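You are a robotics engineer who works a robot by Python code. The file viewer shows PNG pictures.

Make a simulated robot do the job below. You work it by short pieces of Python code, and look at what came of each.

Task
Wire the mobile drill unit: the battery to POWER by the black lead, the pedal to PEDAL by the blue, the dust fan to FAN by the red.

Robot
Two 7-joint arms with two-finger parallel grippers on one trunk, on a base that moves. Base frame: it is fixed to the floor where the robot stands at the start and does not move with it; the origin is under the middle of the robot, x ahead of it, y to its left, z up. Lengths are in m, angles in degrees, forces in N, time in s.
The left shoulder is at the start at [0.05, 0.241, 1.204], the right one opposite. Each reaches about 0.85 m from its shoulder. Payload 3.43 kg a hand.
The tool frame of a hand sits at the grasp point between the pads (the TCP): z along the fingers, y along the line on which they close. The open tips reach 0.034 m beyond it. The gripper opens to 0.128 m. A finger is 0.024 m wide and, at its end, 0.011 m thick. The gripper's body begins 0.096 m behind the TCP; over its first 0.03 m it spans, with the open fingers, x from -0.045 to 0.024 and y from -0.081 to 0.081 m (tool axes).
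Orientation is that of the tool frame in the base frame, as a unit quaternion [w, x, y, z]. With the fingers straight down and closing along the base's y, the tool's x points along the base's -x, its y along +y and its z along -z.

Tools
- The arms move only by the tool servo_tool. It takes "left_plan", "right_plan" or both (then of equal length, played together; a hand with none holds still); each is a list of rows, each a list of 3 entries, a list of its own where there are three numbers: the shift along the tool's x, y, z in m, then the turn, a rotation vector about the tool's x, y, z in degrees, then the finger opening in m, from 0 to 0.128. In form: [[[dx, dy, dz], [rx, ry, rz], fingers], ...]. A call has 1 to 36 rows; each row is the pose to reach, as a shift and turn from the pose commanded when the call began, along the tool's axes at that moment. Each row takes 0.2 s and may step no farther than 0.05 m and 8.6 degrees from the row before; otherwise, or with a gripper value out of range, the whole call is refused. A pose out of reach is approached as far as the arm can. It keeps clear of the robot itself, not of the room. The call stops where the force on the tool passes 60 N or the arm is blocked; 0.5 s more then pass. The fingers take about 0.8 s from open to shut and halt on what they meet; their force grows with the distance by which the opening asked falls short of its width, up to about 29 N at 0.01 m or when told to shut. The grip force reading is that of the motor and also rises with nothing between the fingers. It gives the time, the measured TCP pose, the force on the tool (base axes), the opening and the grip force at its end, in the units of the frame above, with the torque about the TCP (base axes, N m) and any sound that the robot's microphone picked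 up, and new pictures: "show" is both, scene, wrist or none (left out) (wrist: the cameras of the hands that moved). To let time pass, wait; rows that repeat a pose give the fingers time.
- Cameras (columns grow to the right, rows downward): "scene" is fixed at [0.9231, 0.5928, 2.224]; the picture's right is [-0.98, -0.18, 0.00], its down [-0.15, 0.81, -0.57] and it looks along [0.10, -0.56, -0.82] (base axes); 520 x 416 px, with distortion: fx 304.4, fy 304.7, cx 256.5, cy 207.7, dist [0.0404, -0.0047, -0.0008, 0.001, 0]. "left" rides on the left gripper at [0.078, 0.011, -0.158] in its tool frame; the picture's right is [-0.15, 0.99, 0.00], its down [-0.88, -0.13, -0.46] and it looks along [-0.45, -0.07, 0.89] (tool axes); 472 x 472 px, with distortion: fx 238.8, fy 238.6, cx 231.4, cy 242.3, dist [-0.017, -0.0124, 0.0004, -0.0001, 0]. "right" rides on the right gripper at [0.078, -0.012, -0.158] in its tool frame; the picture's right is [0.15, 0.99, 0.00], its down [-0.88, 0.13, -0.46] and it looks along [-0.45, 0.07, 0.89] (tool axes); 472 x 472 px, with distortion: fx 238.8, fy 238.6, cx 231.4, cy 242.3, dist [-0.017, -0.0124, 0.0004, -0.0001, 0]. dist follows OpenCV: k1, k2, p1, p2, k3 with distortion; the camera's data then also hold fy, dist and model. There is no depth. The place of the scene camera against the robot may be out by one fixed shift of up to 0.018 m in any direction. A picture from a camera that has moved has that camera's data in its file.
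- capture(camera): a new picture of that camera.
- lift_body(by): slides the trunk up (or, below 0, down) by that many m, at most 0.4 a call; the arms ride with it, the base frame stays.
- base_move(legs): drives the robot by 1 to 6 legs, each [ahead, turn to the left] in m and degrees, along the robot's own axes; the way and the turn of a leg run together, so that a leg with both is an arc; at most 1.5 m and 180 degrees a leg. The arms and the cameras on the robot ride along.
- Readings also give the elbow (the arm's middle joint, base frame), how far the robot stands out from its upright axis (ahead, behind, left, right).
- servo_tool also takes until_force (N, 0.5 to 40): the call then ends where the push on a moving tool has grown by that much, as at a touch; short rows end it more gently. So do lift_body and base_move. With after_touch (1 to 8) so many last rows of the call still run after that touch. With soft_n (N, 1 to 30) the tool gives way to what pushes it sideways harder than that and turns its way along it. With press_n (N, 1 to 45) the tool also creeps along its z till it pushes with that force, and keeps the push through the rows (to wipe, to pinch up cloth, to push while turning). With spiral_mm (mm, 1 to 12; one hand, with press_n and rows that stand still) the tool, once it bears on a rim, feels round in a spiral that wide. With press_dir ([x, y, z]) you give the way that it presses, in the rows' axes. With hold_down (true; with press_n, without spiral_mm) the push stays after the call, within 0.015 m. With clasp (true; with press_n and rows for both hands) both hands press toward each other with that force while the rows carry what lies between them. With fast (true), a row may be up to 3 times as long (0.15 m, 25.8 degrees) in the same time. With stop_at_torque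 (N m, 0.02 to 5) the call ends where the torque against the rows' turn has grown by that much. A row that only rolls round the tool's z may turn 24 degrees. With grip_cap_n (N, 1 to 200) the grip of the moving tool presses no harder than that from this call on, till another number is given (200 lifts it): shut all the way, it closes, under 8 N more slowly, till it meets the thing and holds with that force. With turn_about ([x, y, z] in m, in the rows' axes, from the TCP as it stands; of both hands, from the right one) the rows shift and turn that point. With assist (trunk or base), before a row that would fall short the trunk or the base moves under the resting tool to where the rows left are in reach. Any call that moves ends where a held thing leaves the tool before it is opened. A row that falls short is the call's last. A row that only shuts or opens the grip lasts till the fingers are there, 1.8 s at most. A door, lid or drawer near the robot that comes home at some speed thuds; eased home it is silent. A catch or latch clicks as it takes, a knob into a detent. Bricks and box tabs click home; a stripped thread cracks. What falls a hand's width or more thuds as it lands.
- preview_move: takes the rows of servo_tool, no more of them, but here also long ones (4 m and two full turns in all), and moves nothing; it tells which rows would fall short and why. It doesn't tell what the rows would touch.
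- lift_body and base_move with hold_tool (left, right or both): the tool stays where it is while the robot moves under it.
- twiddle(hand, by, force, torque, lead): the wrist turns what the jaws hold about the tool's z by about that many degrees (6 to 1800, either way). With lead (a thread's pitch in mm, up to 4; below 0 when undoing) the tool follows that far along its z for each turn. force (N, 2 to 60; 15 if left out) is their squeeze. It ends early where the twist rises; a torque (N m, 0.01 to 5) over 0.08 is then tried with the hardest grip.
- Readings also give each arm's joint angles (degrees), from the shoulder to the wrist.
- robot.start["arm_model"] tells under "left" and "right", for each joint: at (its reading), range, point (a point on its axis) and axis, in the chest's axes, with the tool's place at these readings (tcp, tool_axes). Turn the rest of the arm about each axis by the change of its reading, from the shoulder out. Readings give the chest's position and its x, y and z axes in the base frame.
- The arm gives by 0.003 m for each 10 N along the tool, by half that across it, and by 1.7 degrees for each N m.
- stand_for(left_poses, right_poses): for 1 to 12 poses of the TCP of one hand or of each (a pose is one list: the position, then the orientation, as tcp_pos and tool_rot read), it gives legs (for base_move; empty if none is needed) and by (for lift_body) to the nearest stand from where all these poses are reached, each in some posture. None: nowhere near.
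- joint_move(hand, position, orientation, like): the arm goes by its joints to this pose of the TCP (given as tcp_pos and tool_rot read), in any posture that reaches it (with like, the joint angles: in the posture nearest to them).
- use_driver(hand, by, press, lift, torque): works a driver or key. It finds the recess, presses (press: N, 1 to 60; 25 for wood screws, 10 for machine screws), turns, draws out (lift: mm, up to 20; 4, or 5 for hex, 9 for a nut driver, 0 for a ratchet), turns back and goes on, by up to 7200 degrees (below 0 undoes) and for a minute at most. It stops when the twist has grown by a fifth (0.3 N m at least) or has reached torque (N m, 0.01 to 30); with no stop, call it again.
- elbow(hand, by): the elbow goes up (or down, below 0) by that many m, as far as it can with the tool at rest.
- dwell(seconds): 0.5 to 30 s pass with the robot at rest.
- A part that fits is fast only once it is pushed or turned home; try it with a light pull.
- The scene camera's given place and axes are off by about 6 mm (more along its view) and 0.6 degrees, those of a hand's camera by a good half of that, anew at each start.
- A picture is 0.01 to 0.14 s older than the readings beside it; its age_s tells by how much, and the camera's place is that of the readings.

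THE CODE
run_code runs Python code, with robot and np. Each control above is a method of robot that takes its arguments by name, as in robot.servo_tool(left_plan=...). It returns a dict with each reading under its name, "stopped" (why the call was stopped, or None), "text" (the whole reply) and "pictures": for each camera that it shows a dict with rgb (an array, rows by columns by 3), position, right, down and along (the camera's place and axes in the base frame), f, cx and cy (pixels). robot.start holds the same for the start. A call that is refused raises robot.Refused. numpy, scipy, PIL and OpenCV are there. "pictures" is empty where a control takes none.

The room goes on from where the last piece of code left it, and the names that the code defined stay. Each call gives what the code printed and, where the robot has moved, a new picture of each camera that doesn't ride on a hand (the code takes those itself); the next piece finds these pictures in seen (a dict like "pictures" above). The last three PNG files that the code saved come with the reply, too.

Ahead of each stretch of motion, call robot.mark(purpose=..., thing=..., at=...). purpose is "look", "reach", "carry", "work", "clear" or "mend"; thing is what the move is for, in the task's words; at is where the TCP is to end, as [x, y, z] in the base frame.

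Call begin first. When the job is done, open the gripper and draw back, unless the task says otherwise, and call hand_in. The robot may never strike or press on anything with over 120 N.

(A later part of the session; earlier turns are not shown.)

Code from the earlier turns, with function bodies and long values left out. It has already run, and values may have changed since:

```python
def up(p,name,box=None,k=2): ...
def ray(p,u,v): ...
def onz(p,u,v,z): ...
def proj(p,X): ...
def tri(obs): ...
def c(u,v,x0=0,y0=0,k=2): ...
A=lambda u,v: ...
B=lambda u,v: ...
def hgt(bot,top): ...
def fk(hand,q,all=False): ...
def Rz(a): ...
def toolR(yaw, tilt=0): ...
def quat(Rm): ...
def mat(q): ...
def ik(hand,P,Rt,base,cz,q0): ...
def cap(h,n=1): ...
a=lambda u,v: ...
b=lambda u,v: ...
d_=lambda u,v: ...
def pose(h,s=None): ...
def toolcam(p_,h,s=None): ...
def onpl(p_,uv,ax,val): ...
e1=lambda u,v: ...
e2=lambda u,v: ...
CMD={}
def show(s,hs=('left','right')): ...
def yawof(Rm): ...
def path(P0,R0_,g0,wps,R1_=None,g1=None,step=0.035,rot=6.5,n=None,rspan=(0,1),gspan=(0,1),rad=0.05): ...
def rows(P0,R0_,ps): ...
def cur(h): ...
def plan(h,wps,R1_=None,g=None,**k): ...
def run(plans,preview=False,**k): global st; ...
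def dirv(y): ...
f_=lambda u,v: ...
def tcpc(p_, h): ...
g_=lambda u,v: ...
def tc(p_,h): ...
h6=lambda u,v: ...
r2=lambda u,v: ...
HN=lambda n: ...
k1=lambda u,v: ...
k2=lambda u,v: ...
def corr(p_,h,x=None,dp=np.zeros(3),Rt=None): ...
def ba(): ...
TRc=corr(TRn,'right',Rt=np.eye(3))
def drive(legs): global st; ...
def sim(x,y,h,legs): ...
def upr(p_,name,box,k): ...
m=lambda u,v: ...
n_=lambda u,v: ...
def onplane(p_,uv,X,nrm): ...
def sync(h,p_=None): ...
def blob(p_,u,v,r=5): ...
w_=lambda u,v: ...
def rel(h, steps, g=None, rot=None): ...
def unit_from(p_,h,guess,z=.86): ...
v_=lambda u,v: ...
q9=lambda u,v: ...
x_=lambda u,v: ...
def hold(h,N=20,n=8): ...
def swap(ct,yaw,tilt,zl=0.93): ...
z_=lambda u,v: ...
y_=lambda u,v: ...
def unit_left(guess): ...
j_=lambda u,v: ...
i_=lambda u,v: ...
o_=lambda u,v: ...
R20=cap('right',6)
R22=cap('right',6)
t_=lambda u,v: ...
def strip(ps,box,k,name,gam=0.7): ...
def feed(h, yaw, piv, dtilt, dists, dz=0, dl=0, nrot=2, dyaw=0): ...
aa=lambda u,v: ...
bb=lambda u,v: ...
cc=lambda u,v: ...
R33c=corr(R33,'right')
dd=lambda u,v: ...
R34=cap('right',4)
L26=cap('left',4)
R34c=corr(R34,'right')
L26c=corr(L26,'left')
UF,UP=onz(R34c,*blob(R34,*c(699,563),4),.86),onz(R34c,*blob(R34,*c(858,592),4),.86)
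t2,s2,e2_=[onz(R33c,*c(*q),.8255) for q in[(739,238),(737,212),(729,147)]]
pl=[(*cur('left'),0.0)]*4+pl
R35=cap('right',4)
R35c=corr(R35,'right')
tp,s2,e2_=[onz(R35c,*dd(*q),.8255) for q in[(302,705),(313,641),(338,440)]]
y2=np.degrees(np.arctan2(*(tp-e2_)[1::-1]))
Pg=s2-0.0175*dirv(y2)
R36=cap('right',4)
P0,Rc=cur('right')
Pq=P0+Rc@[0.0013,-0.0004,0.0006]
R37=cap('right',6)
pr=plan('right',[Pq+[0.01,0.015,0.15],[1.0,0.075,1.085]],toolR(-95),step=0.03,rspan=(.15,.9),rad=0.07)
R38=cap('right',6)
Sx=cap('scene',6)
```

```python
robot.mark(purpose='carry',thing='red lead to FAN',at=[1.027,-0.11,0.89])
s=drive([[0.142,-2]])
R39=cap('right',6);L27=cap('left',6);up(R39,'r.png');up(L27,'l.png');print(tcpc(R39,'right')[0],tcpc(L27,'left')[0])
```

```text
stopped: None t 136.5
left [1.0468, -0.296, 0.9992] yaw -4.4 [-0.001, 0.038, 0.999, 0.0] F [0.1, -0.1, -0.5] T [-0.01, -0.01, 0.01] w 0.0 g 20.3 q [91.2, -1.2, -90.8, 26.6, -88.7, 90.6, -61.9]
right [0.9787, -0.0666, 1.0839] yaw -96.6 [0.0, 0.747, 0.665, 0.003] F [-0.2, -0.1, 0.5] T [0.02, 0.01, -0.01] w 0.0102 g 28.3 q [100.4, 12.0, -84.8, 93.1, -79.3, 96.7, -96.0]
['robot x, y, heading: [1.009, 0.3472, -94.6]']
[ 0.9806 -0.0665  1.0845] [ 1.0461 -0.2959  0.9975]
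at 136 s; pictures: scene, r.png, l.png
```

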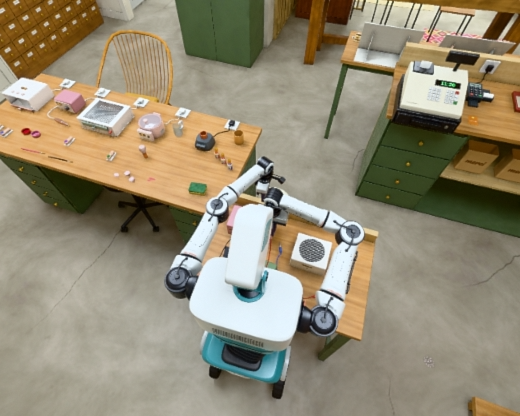

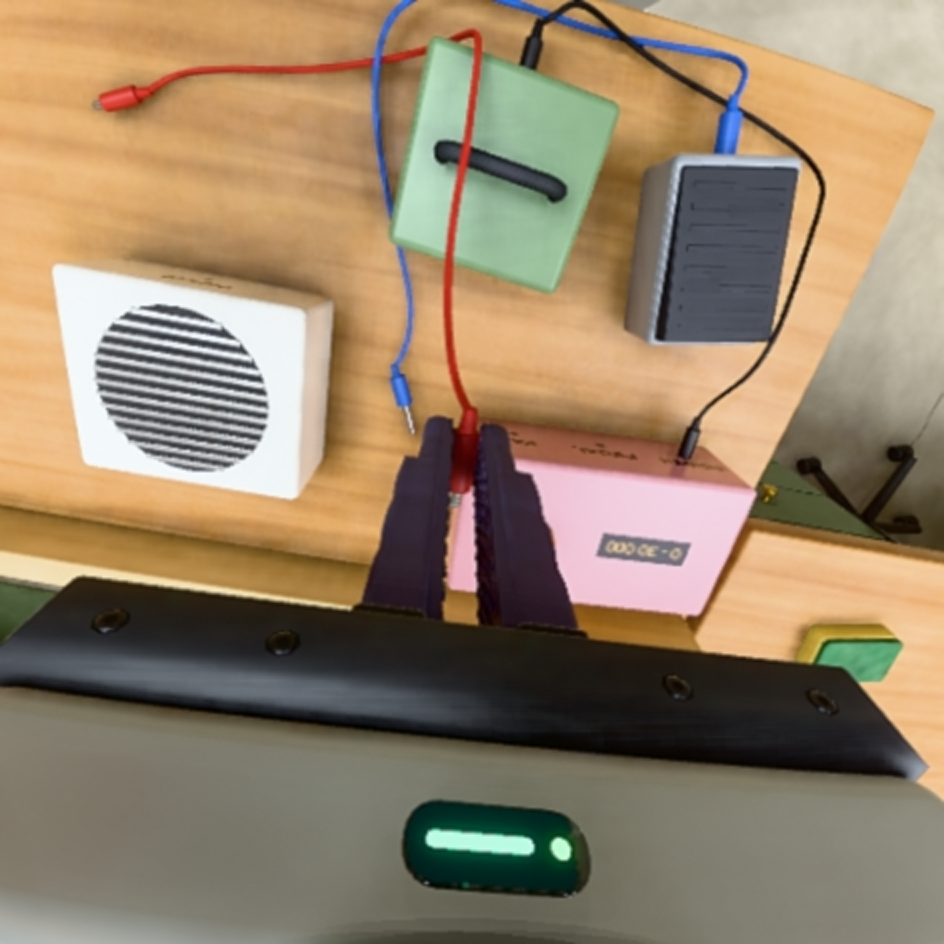

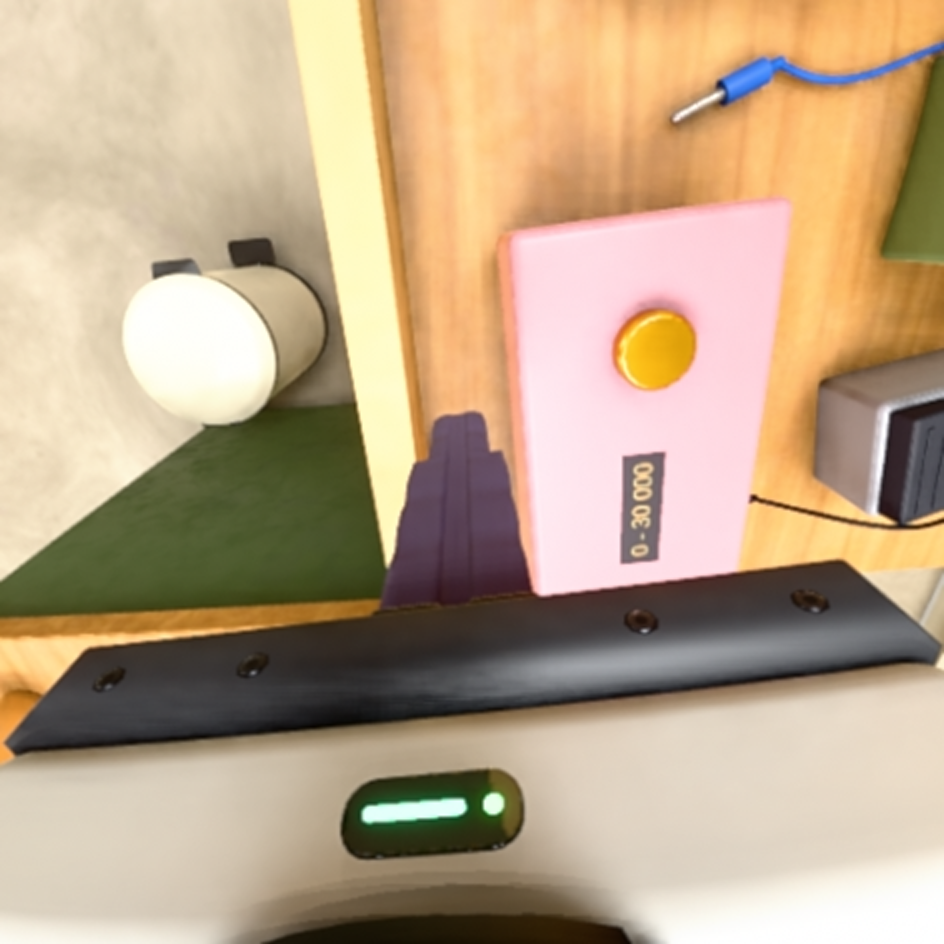

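```python
L27c=corr(L27,'left');R39c=corr(R39,'right')
rb=[onz(L27c,*c(*q),.823) for q in[(499,245),(507,380),(516,470)]];rt=[onz(L27c,*c(*q),.908) for q in[(511,245),(521,400),(535,585)]];print(rb,rt)
print('rail',[onz(L27c,*c(*q),.886) for q in[(390,300),(412,440)]])
print([onz(R39c,*c(*q),.908) for q in[(450,588),(700,616)]],onz(R39c,*c(700,616),.912))
sync('right',R39);sync('left',L27)
yu=-95.5
HR=[onpl(TRc,c(*q,212,195,14),2,.0298) for q in[(214,812),(250,700),(305,300)]];print(HR)
```

```text
[array([ 0.9793, -0.2578,  0.823 ]), array([ 1.0641, -0.2688,  0.823 ]), array([ 1.1342, -0.2749,  0.823 ])] [array([ 0.9788, -0.2576,  0.908 ]), array([ 1.0528, -0.2659,  0.908 ]), array([ 1.1768, -0.2782,  0.908 ])]
rail [array([ 0.9907, -0.3227,  0.886 ]), array([ 1.0698, -0.3329,  0.886 ])]
[array([ 0.9759, -0.2587,  0.908 ]), array([ 1.2035, -0.2819,  0.908 ])] [ 1.2008 -0.2784  0.912 ]
[array([-0.0272,  0.0001,  0.0298]), array([-0.019 ,  0.0011,  0.0298]), array([0.0076, 0.0005, 0.0298])]
at 136 s; pictures: none, as the robot has not moved
```

```python
UF=np.array([1.0248,-0.1319,0.86])
Pp=UF-(0.027+0.016)*dirv(yu)+[0,0,0.0298]
pr=plan('right',[Pp+[0,0.006,0.10],Pp],toolR(yu),step=0.028,rad=0.05)
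pl=plan('left',[[1.05,-0.288,0.95],[1.05,-0.2825,0.906]],toolR(-5.5),n=len(pr))
run({'left':pl,'right':pr},preview=True)
s=run({'left':pl,'right':pr})
R40=cap('right',6);L28=cap('left',4);up(R40,'r.png');up(L28,'l.png');up(R40,'a.png',(200,220,270,300),12)
P,Rt=tcpc(R40,'right');print(P,tcpc(L28,'left')[0],Rt.T@(UF-P),(proj(corr(R40,'right'),UF)[0]-[200,220]+.5)*12)
```

```text
9 every row is in reach
stopped: None t 138.6
left [1.0514, -0.2822, 0.9055] yaw -5.3 [0.0, 0.046, 0.999, -0.001] F [0.1, -0.3, 1.0] T [0.01, 0.01, 0.03] w 0.0 g 21.1 q [82.8, 2.6, -93.1, 34.2, -91.3, 81.9, -58.8]
right [1.0288, -0.0894, 0.8896] yaw -95.6 [-0.001, 0.741, 0.672, -0.002] F [0.0, 0.1, -1.0] T [0.02, 0.0, -0.01] w 0.0102 g 28.9 q [82.6, 1.2, -99.0, 79.5, -95.8, 79.9, -99.7]
["left joints allow a turn about the tool's z of: [110.0, -230.0]", "right joints allow a turn about the tool's z of: [290.0, -70.0]", 'robot x, y, heading: [1.0051, 0.3433, -95.1]']
[ 1.0303 -0.0911  0.8904] [ 1.0506 -0.2834  0.9064] [-0.041  -0.0014  0.0306] [283.2099 544.3623]
at 139 s; pictures: scene, r.png, l.png, a.png
```

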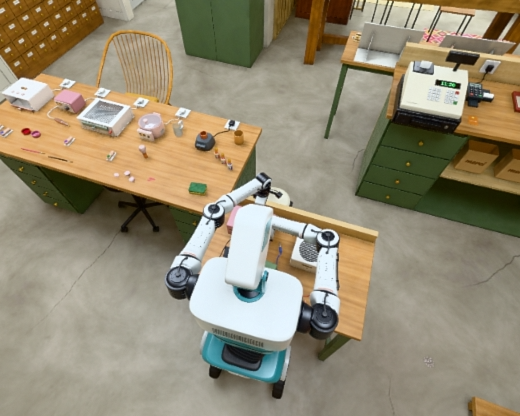

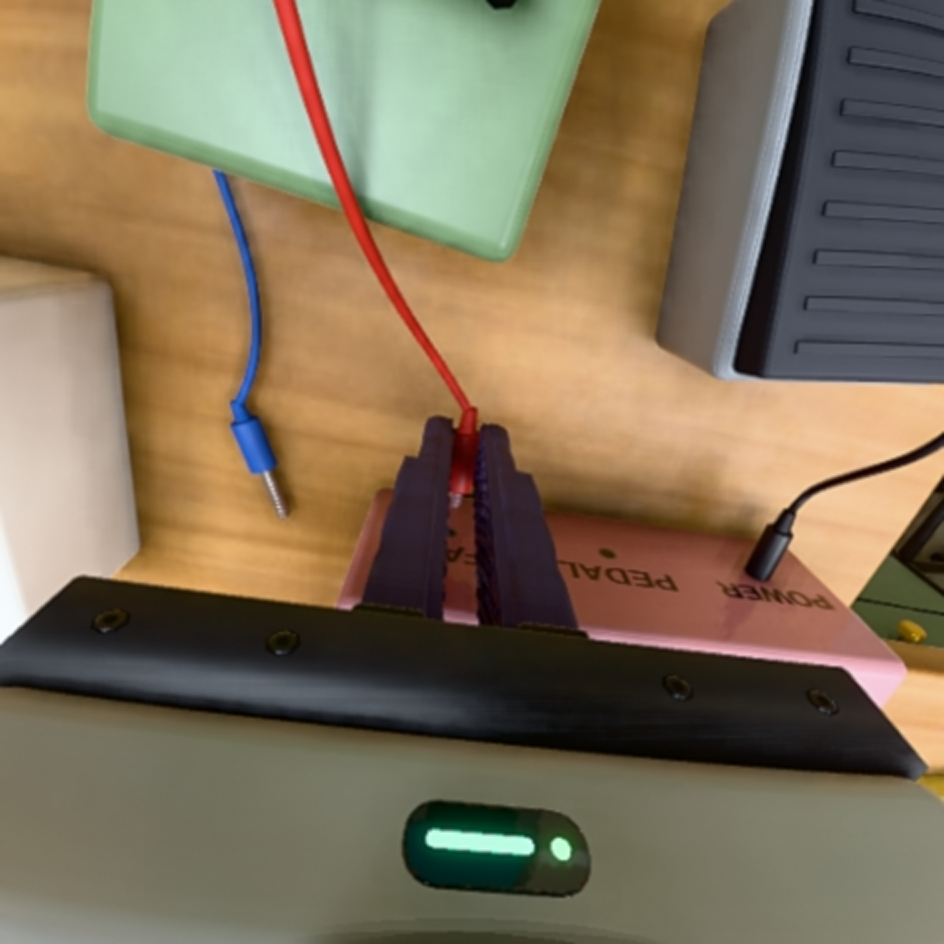

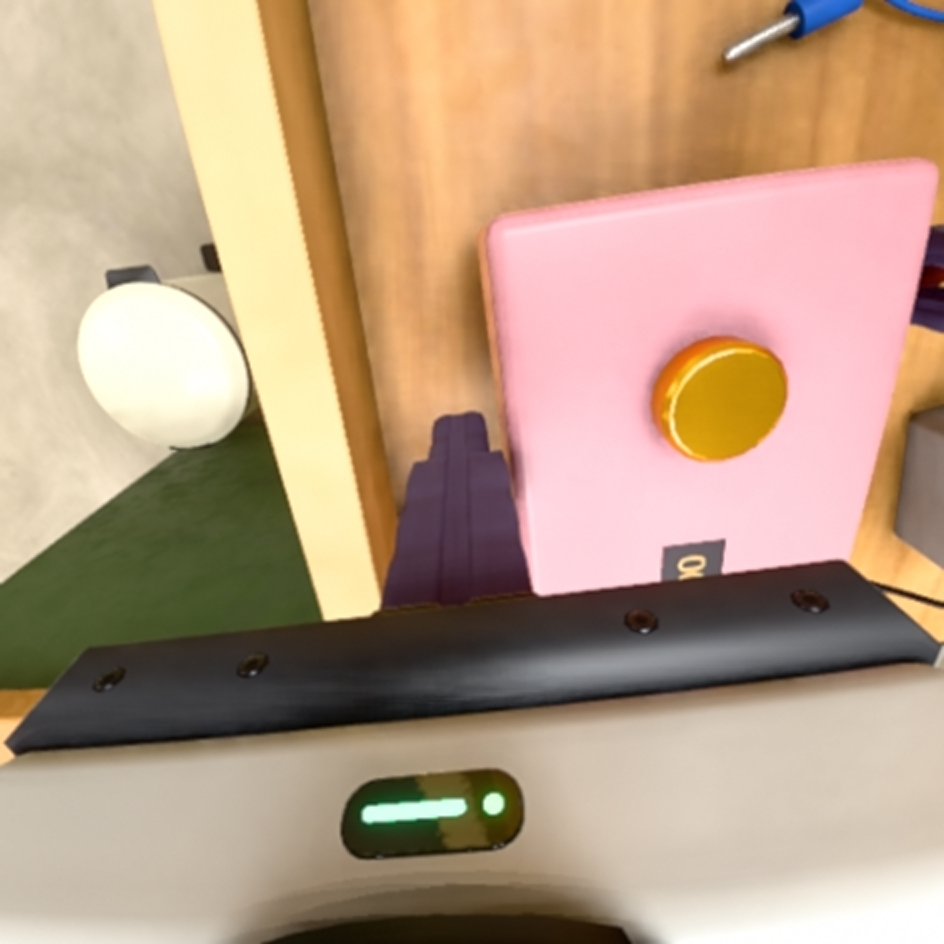

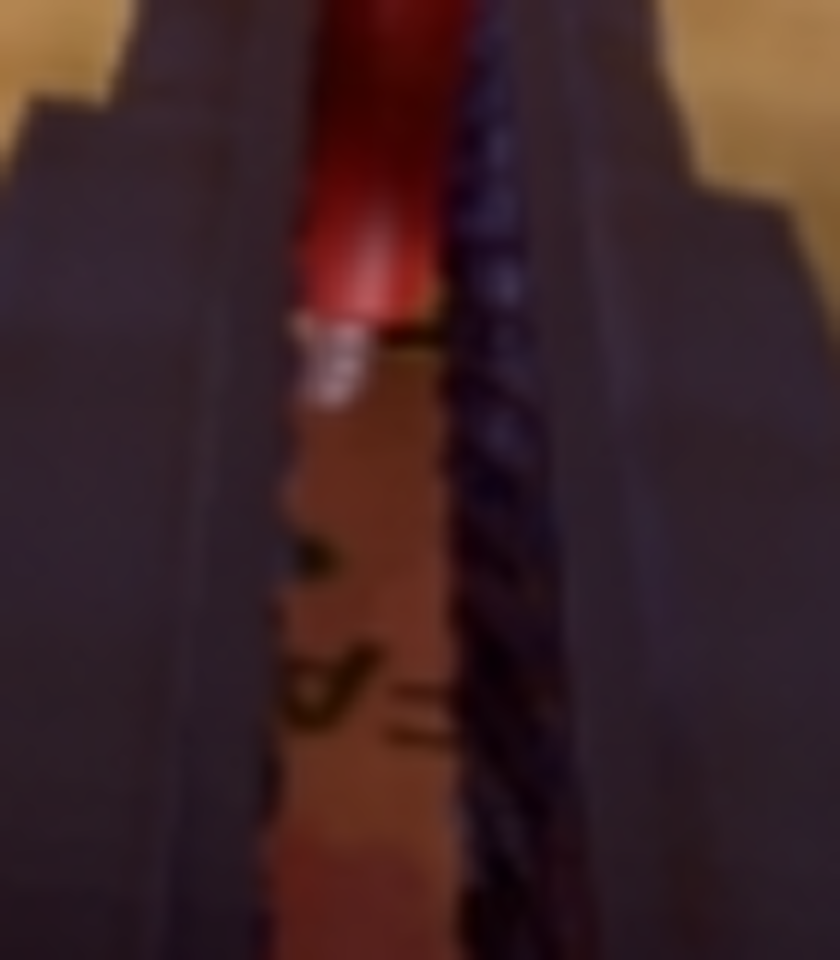

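```python
R40c=corr(R40,'right');P,Rt=tcpc(R40,'right')
Xs=onz(R40c,*x_(296,557),.86);Xp=onz(R40c,*blob(R40,*c(607,553),4),.86);print(Rt.T@(Xs-P),Rt.T@(Xp-P),Xs,Xp)
L28c=corr(L28,'left');Pl,Rl=tcpc(L28,'left');rr=[Rl.T@(onz(L28c,*c(*q),.906)-Pl) for q in[(488,245),(505,390)]];print(rr)
sync('right',R40);sync('left',L28)
dl=float((Rt.T@(Xs-P))[1])-0.0002
dz=0.86+0.0298-CMD['right'][0][2];print(dl,dz)
robot.mark(purpose='work',thing='red plug into FAN',at=[1.027,-0.114,0.89])
pr=feed('right',yu,(0,0,0),0,[0.004,0.008]+list(np.arange(0.011,0.0225,0.002)),dz=dz,dl=dl)
P0,Rc=cur('left');pl=[(P0+[0,0.002,0],Rc,0.0),(P0+[0.0004,0.004,0],Rc,0.0)]
s=run({'left':pl,'right':pr},until_force=4.5)
R41=cap('right',6);up(R41,'a.png',(200,220,270,300),12);print(tcpc(R41,'right')[0])
```

```text
[-0.042  -0.0003  0.0306] [-0.0419  0.0744  0.0303] [ 1.0259 -0.133   0.86  ] [ 1.1002 -0.14    0.86  ]
[array([0.0727, 0.0188, 0.0003]), array([0.0286, 0.0188, 0.0002])]
-0.0004686924840687364 -0.0003700856460860935
stopped: None t 141.0
left [1.0505, -0.2781, 0.9069] yaw -5.3 [-0.001, 0.046, 0.999, -0.002] F [0.0, -0.2, -0.7] T [0.03, -0.01, -0.01] w 0.0 g 20.3 q [82.8, 3.8, -93.3, 37.0, -91.4, 81.9, -57.1]
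right [1.0245, -0.1094, 0.8878] yaw -95.5 [-0.001, 0.74, 0.672, 0.0] F [-0.4, 0.9, -6.7] T [0.16, -0.03, 0.02] w 0.0102 g 29.2 q [82.3, 0.7, -98.7, 74.9, -95.1, 79.7, -103.9]
["left joints allow a turn about the tool's z of: [110.0, -230.0]", "right joints allow a turn about the tool's z of: [280.0, -60.0]", 'robot x, y, heading: [1.0051, 0.3433, -95.1]']
[ 1.0245 -0.1105  0.8873]
at 141 s; pictures: scene, a.png
```

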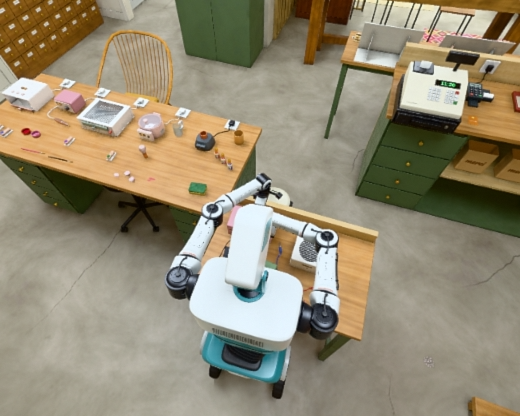

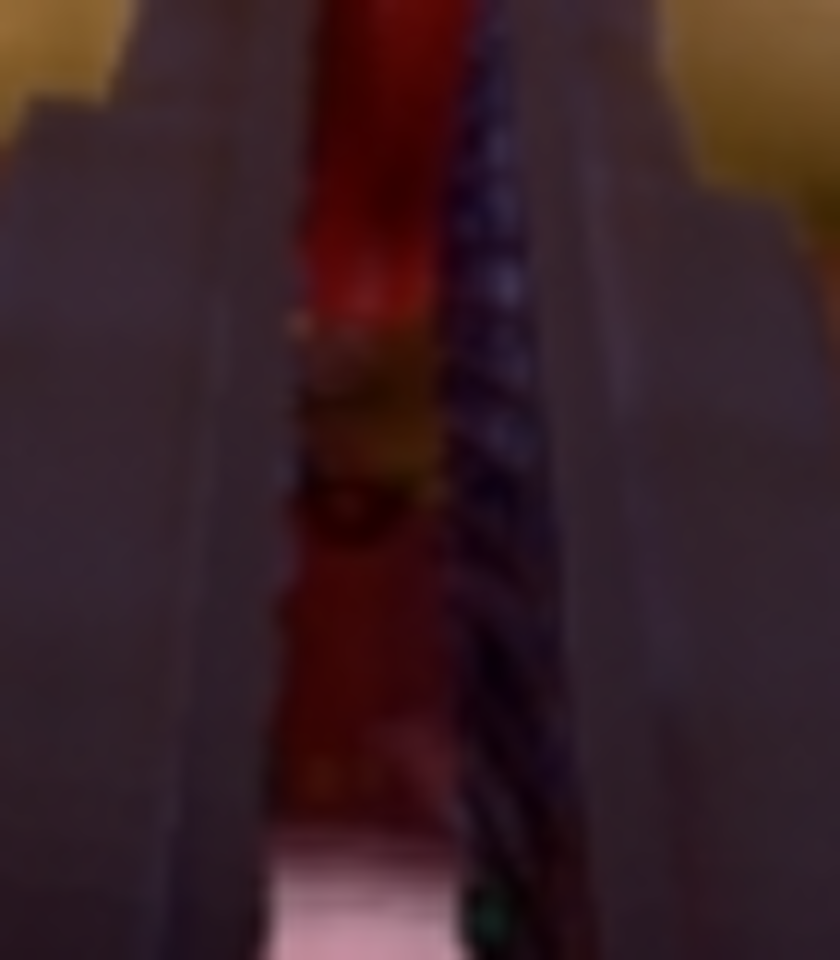

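```python
sync('right',R41)
s=run({'right':feed('right',yu,(0,0,0),0,[0.0005]+list(np.arange(0.002,0.0141,0.002)),dz=-0.003,nrot=1)},until_force=14)
R42=cap('right',6);up(R42,'a.png',(200,220,270,300),12);up(R42,'r.png');P,Rt=tcpc(R42,'right');print(P,s['left_wrist_force'],s['left_tcp_pos'])
```

```text
stopped: None t 143.1
right [1.0239, -0.1212, 0.888] yaw -95.7 [-0.004, 0.741, 0.671, 0.001] F [-2.6, 9.8, 2.1] T [0.22, 0.1, -0.09] w 0.0102 g 28.7 q [82.2, -0.5, -98.5, 71.0, -94.4, 80.0, -106.8]
["right joints allow a turn about the tool's z of: [280.0, -60.0]", 'robot x, y, heading: [1.0051, 0.3433, -95.1]', 'heard: snap']
[ 1.0237 -0.1229  0.888 ] [1.8, -7.6, -1.3] [1.0526, -0.2808, 0.9077]
at 143 s; pictures: scene, a.png, r.png
```

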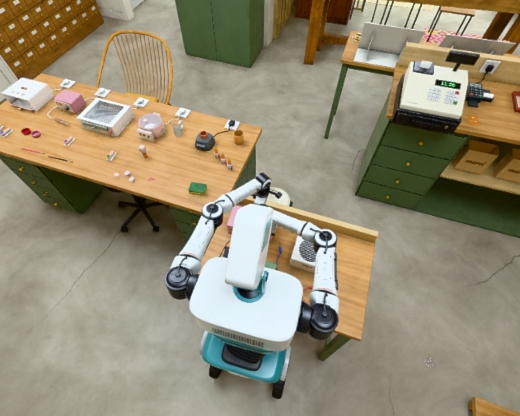

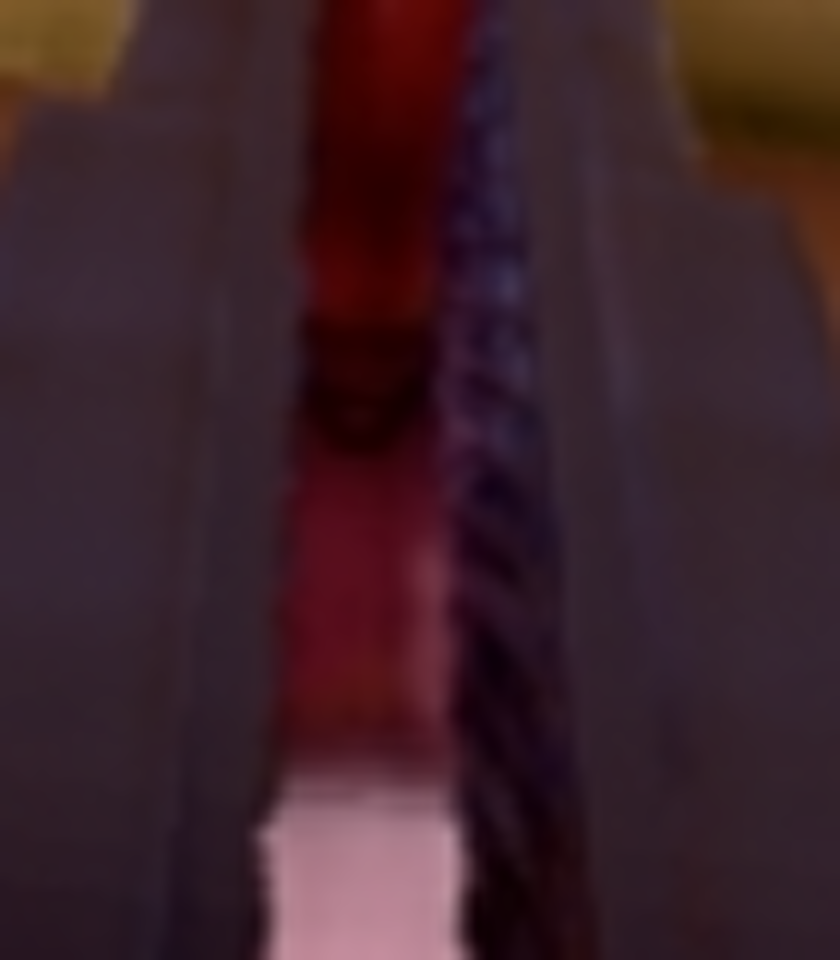

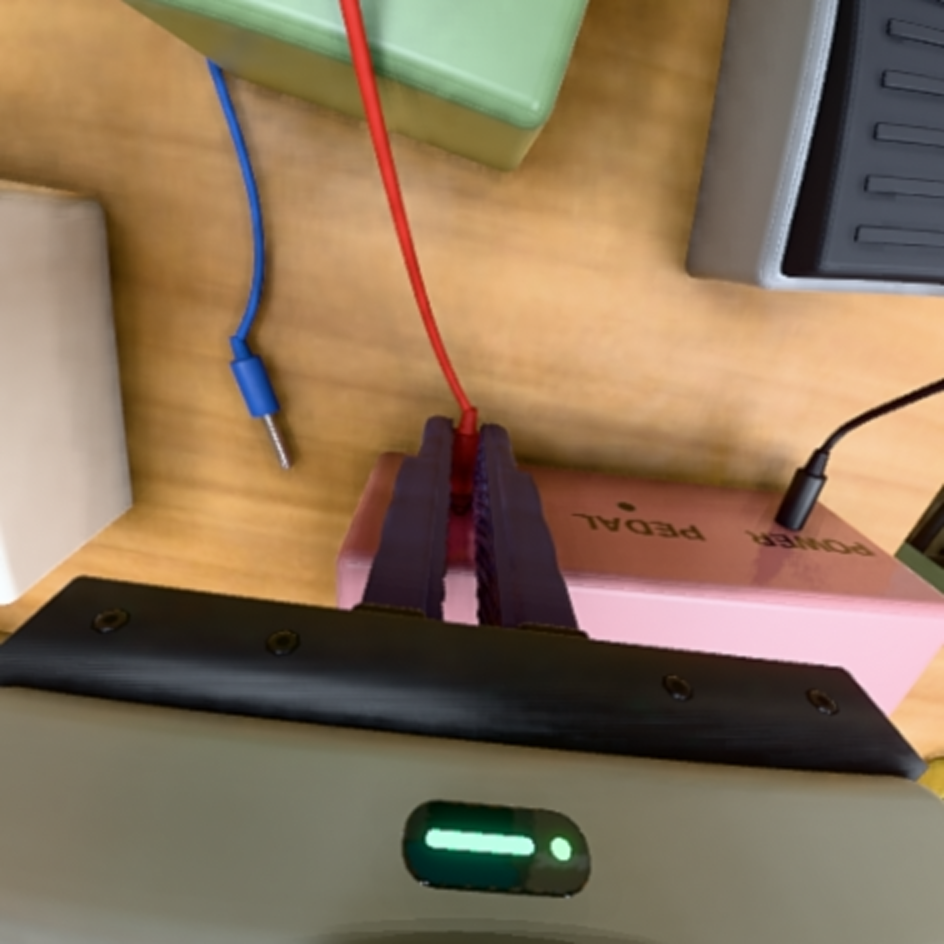

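```python
R42c=corr(R42,'right')
tp,sb,eb=[onz(R42c,*c(*q),.827) for q in[(287,468),(266,411),(247,364)]];yb=np.degrees(np.arctan2(*(tp-eb)[1::-1]));print(tp,sb,eb,yb)
robot.mark(purpose='clear',thing='red plug at FAN',at=[1.024,-0.113,0.97])
sync('right',R42)
ps=feed('right',yu,(0,0,0),0,[-0.003,-0.007],dz=0.0005,dl=-0.0006);ps.append((ps[-1][0],ps[-1][1],0.024))
s=run({'right':ps});print(s['left_wrist_force'])
R43=cap('right',6);up(R43,'a.png',(200,190,270,280),12);sync('right',R43);P0,Rc=cur('right')
Pg=sb-0.0175*dirv(yb)
robot.mark(purpose='reach',thing='blue lead, second plug',at=[Pg[0],Pg[1],0.855])
pr=path(P0,Rc,0.024,[P0+[0,0.006,0.075],[Pg[0],Pg[1],0.963],[Pg[0],Pg[1],0.885]],toolR(yb),0.028,step=0.028,rspan=(.25,.8),rad=0.025)
run({'right':pr},preview=True)
s=run({'right':pr})
R44=cap('right',6);up(R44,'r.png');up(R44,'l.png',(190,150,280,270),8);print(tcpc(R44,'right')[0])
```

```text
[ 0.9364 -0.1509  0.827 ] [ 0.9295 -0.1216  0.827 ] [ 0.9236 -0.0997  0.827 ] -75.97057526238301
stopped: None t 144.9
right [1.0238, -0.1169, 0.8875] yaw -95.7 [0.001, 0.741, 0.671, -0.003] F [0.0, 0.3, 0.0] T [-0.05, 0.0, -0.01] w 0.0243 g 0.0 q [82.3, 0.3, -98.7, 73.4, -95.3, 79.4, -104.9]
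["right joints allow a turn about the tool's z of: [280.0, -60.0]", 'robot x, y, heading: [1.0051, 0.3433, -95.1]']
[0.7, -0.6, -0.1]
10 every row is in reach
stopped: None t 147.3
right [0.9262, -0.1043, 0.8851] yaw -75.8 [0.0, 0.614, 0.789, 0.0] F [0.2, -0.6, 0.6] T [-0.04, -0.01, 0.01] w 0.0286 g 0.1 q [82.6, 18.0, -98.9, 89.5, -97.1, 78.9, -126.2]
["right joints allow a turn about the tool's z of: [300.0, -40.0]", 'robot x, y, heading: [1.0051, 0.3433, -95.1]']
[ 0.929  -0.1044  0.8863]
at 147 s; pictures: scene, a.png, r.png, l.png
```

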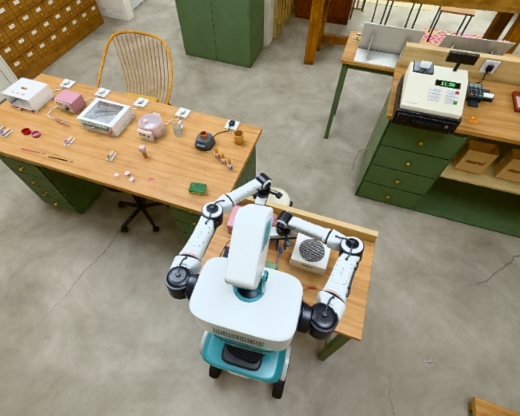

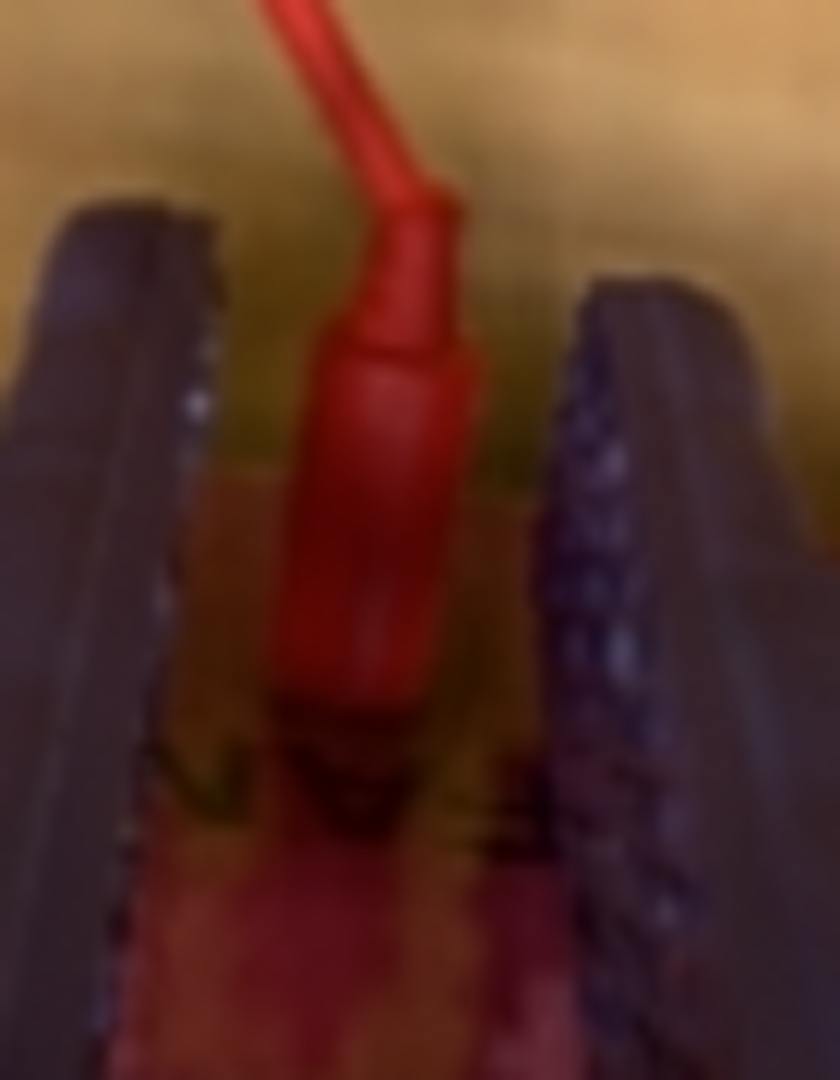

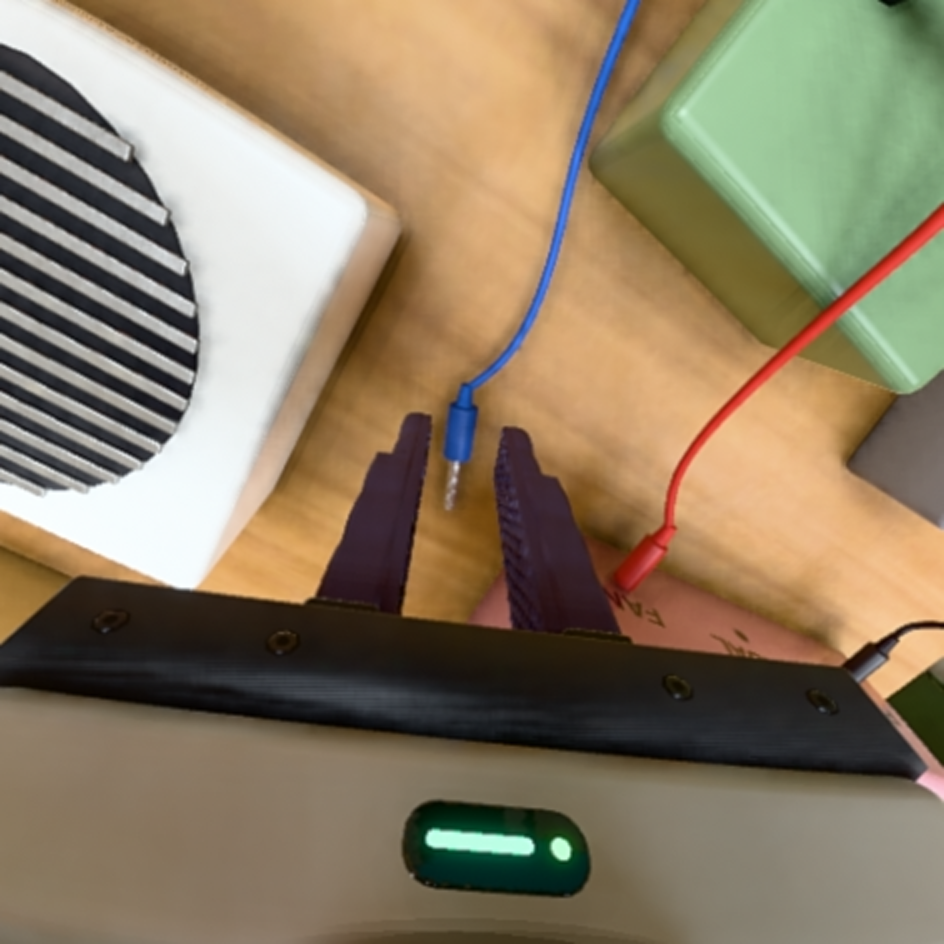

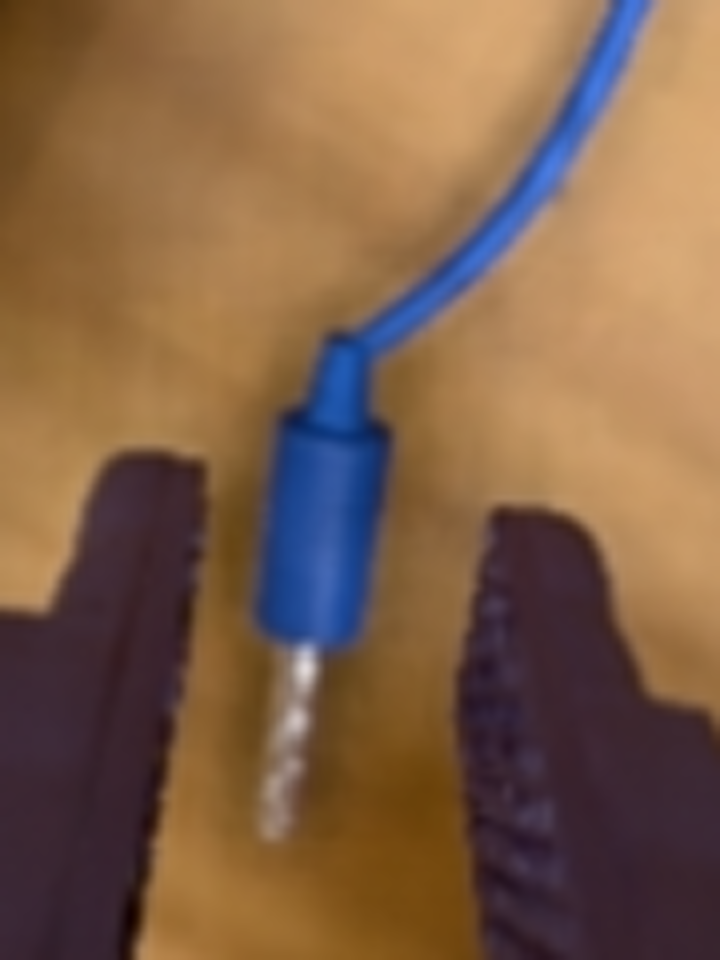

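```python
R44c=corr(R44,'right')
tp,sb,eb=[onz(R44c,*dd(*q),.827) for q in[(273,836),(308,624),(336,424)]];yb=np.degrees(np.arctan2(*(tp-eb)[1::-1]));print(sb,yb)
sync('right',R44);Pg=sb-0.017*dirv(yb);Pg[2]=0.8556
s=run({'right':plan('right',[Pg],toolR(yb),n=4,rspan=(0,.6))})
R45=cap('right',4);up(R45,'a.png',(190,160,280,290),8);print(tcpc(R45,'right')[0])
```

```text
[ 0.932  -0.1202  0.827 ] -75.30906802016057
stopped: None t 148.5
right [0.9255, -0.1049, 0.8549] yaw -75.3 [0.0, 0.611, 0.792, 0.001] F [-0.6, 0.6, 0.0] T [-0.01, 0.01, -0.01] w 0.0286 g 0.1 q [79.7, 17.4, -100.6, 87.5, -99.4, 76.1, -127.3]
["right joints allow a turn about the tool's z of: [330.0, -40.0]", 'robot x, y, heading: [1.0051, 0.3433, -95.1]']
[ 0.9259 -0.1046  0.8555]
at 149 s; pictures: scene, a.png
```

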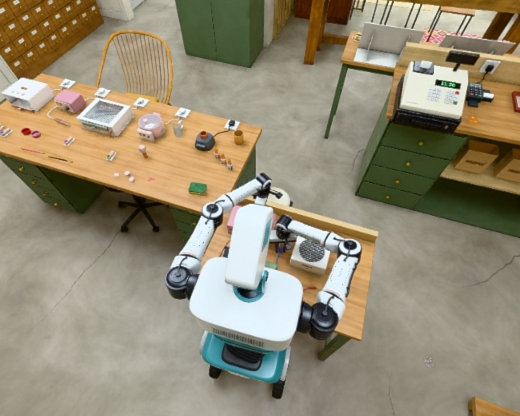

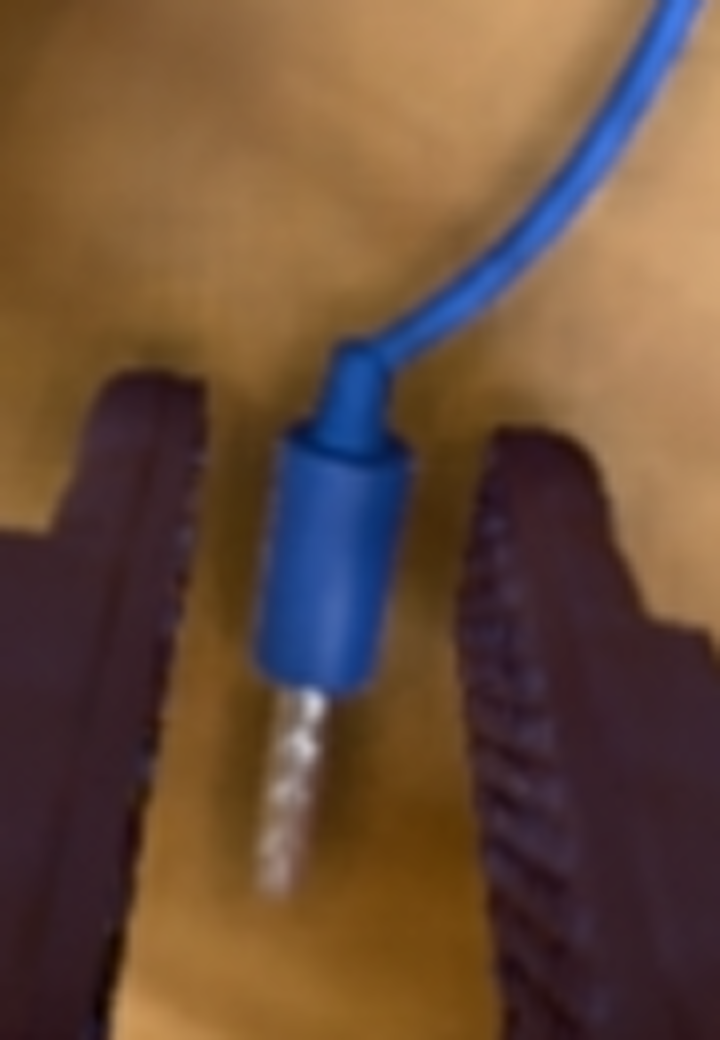

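```python
sync('right',R45);P0,Rc=cur('right')
s=run({'right':[(P0,Rc,0.0)]})
R46=cap('right',6);print(tcpc(R46,'right')[0])
robot.mark(purpose='carry',thing='blue lead to PEDAL',at=[1.104,-0.09,0.888])
pr=plan('right',[P0+[0,0.02,0.13],[0.95,0.03,1.125]],toolR(-92),step=0.03,rspan=(.3,.95),rad=0.06)
run({'right':pr},preview=True)
s=run({'right':pr})
R47=cap('right',6);up(R47,'r.png');strip([R46,R47,R20,R22],(216,198,244,288),11,'a.png');print(tcpc(R47,'right')[0])
```

```text
stopped: None t 149.3
right [0.9246, -0.1043, 0.8545] yaw -75.3 [0.0, 0.611, 0.792, 0.001] F [-0.1, -0.1, 0.0] T [0.0, -0.05, 0.0] w 0.0129 g 29.3 q [79.7, 17.4, -100.6, 87.4, -99.5, 76.0, -127.4]
["right joints allow a turn about the tool's z of: [330.0, -40.0]", 'robot x, y, heading: [1.0051, 0.3433, -95.1]']
[ 0.9254 -0.1049  0.8552]
13 every row is in reach
stopped: None t 152.3
right [0.9479, 0.0305, 1.1239] yaw -92.1 [-0.001, 0.72, 0.694, 0.0] F [0.2, 0.1, -0.4] T [-0.02, 0.03, 0.02] w 0.0129 g 29.0 q [107.2, 20.1, -80.1, 113.9, -68.5, 97.5, -86.1]
["right joints allow a turn about the tool's z of: [310.0, -90.0]", 'robot x, y, heading: [1.0051, 0.3433, -95.1]']
[0.9489 0.0303 1.123 ]
at 152 s; pictures: scene, r.png, a.png
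```

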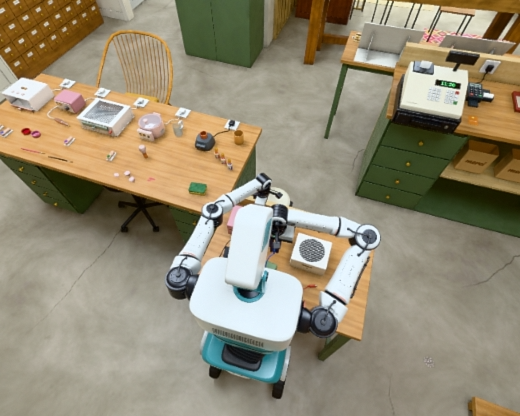

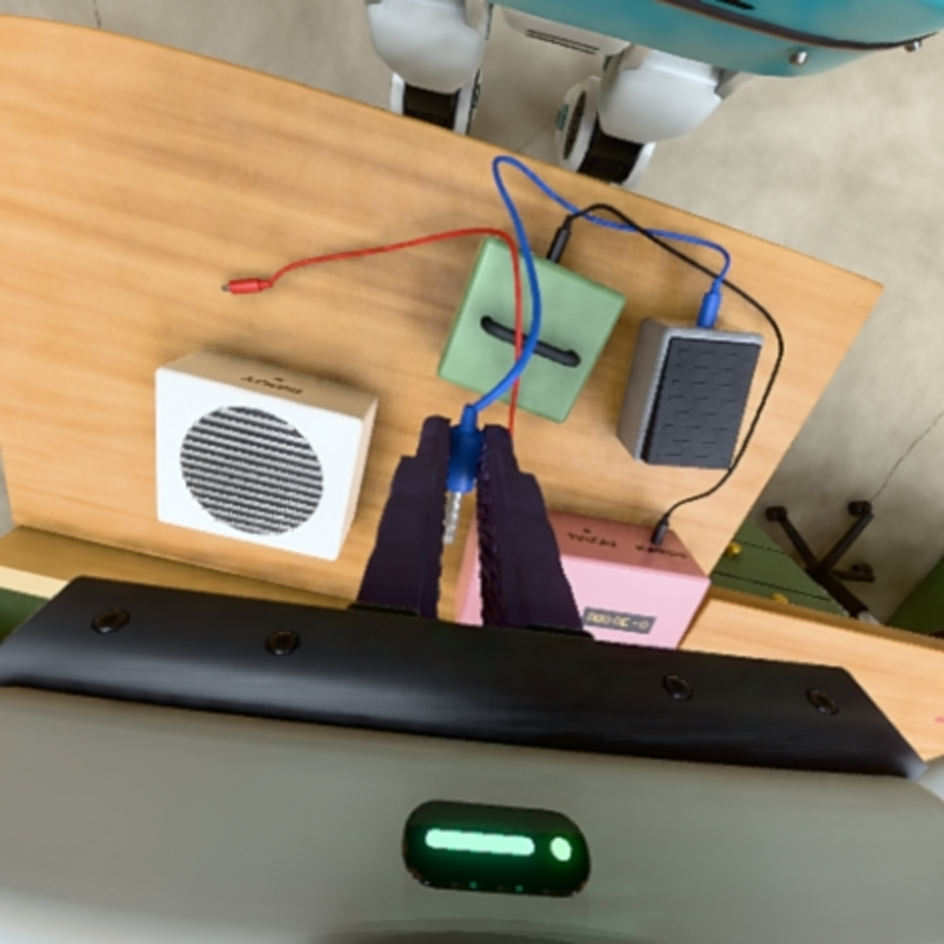

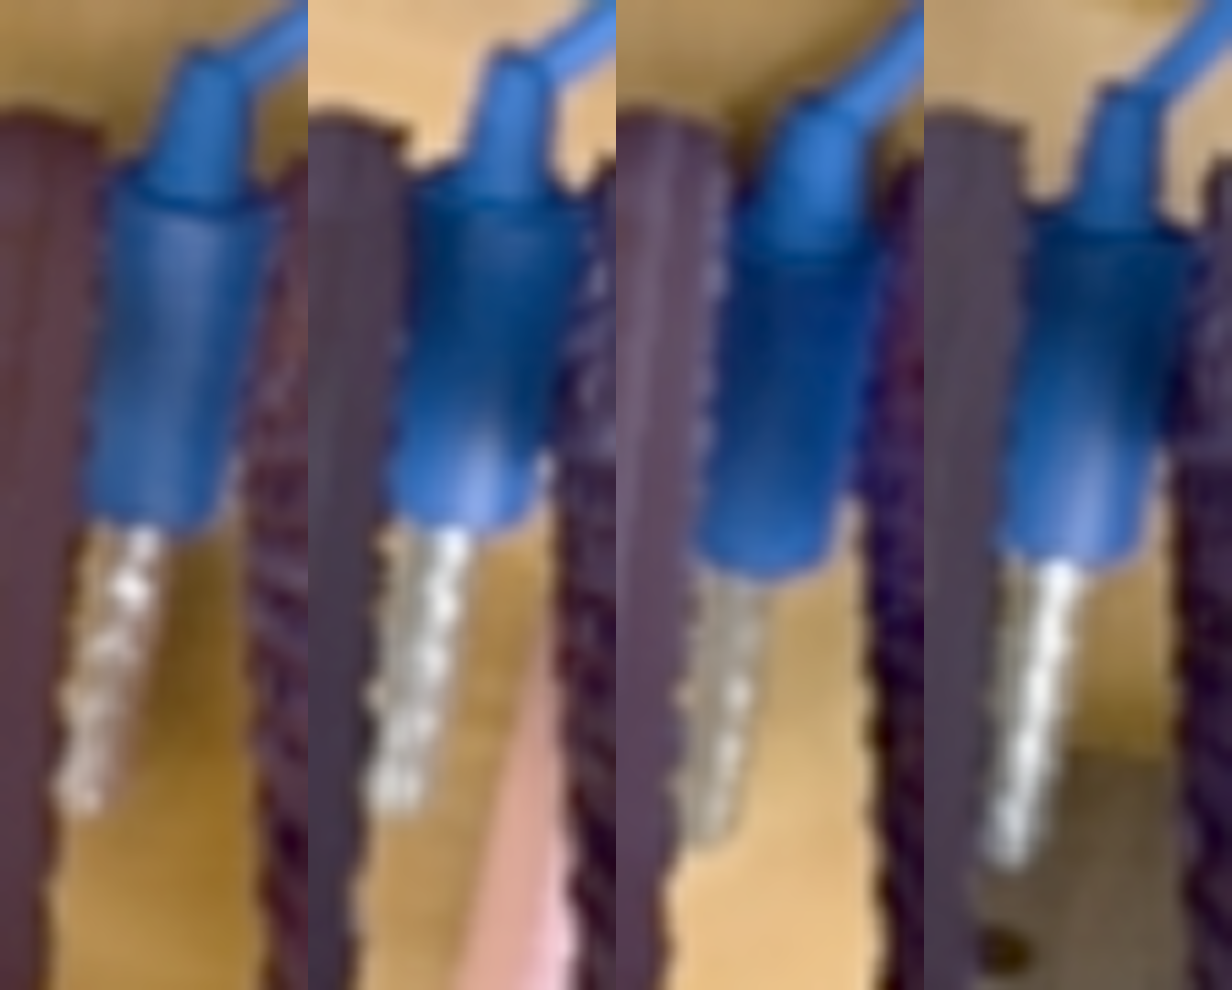

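```python
R47=cap('right',8);up(R47,'a.png',(235,65,385,175),7);R47c=corr(R47,'right');R38c=corr(R38,'right')
print('black tail',tri([(R47c,*c(570,217)),(R38c,*c(491,273)),(R39c,*c(540,22))]))
print('arch',tri([(R47c,*c(605,206)),(R38c,*c(528,259)),(R39c,*c(580,3))]))
for q in[(545,188),(575,210),(605,222),(640,230),(690,239)]: print(q,onz(R47c,*c(*q),.8225),onz(R47c,*c(*q),.84))
for q in[(570,217),(585,210),(605,206),(620,214),(640,230),(690,260)]: print('blk',q,onz(R47c,*c(*q),.855),onz(R47c,*c(*q),.835))
sync('right',R47)
for tgt in([1.05,0.09,1.17],[1.05,0.07,1.2],[1.0,0.09,1.2],[1.08,0.06,1.22]):
    print(tgt);run({'right':plan('right',[tgt],toolR(-92))},preview=True)
```

```text
black tail (array([1.0173, 0.1363, 0.862 ]), [0.0002, 0.0014, 0.0014])
arch (array([1.0421, 0.1472, 0.8609]), [0.0005, 0.0005, 0.0])
(545, 188) [0.9997 0.1571 0.8225] [0.9975 0.1552 0.84  ]
(575, 210) [1.0276 0.1445 0.8225] [1.0242 0.143  0.84  ]
(605, 222) [1.0546 0.1389 0.8225] [1.0502 0.1377 0.84  ]
(640, 230) [1.0855 0.1368 0.8225] [1.0799 0.1356 0.84  ]
(690, 239) [1.13   0.1357 0.8225] [1.1227 0.1346 0.84  ]
blk (570, 217) [1.0185 0.1366 0.855 ] [1.0222 0.138  0.835 ]
blk (585, 210) [1.0291 0.1428 0.855 ] [1.0332 0.1445 0.835 ]
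blk (605, 206) [1.0438 0.1474 0.855 ] [1.0487 0.1493 0.835 ]
blk (620, 214) [1.0567 0.1435 0.855 ] [1.0622 0.1453 0.835 ]
blk (640, 230) [1.0752 0.1346 0.855 ] [1.0815 0.136  0.835 ]
blk (690, 260) [1.1213 0.1188 0.855 ] [1.1298 0.1194 0.835 ]
[1.05, 0.09, 1.17]
5 every row is in reach
[1.05, 0.07, 1.2]
5 every row is in reach
[1.0, 0.09, 1.2]
4 right hand would fall short: row 4 (row 4: the arm would meet the robot's body; short by 0.003 m and 0.0 degrees; no clear posture reaches the last pose from here; it does with the base -0.1 m ahead and 0.0 to the left; it does with the tool turned by [0.0, 15.0, 0.0] degrees about the base axes; with assist the robot looks for a place from which the rows are in reach)
[1.08, 0.06, 1.22]
6 every row is in reach
at 152 s; pictures: scene, a.png
```

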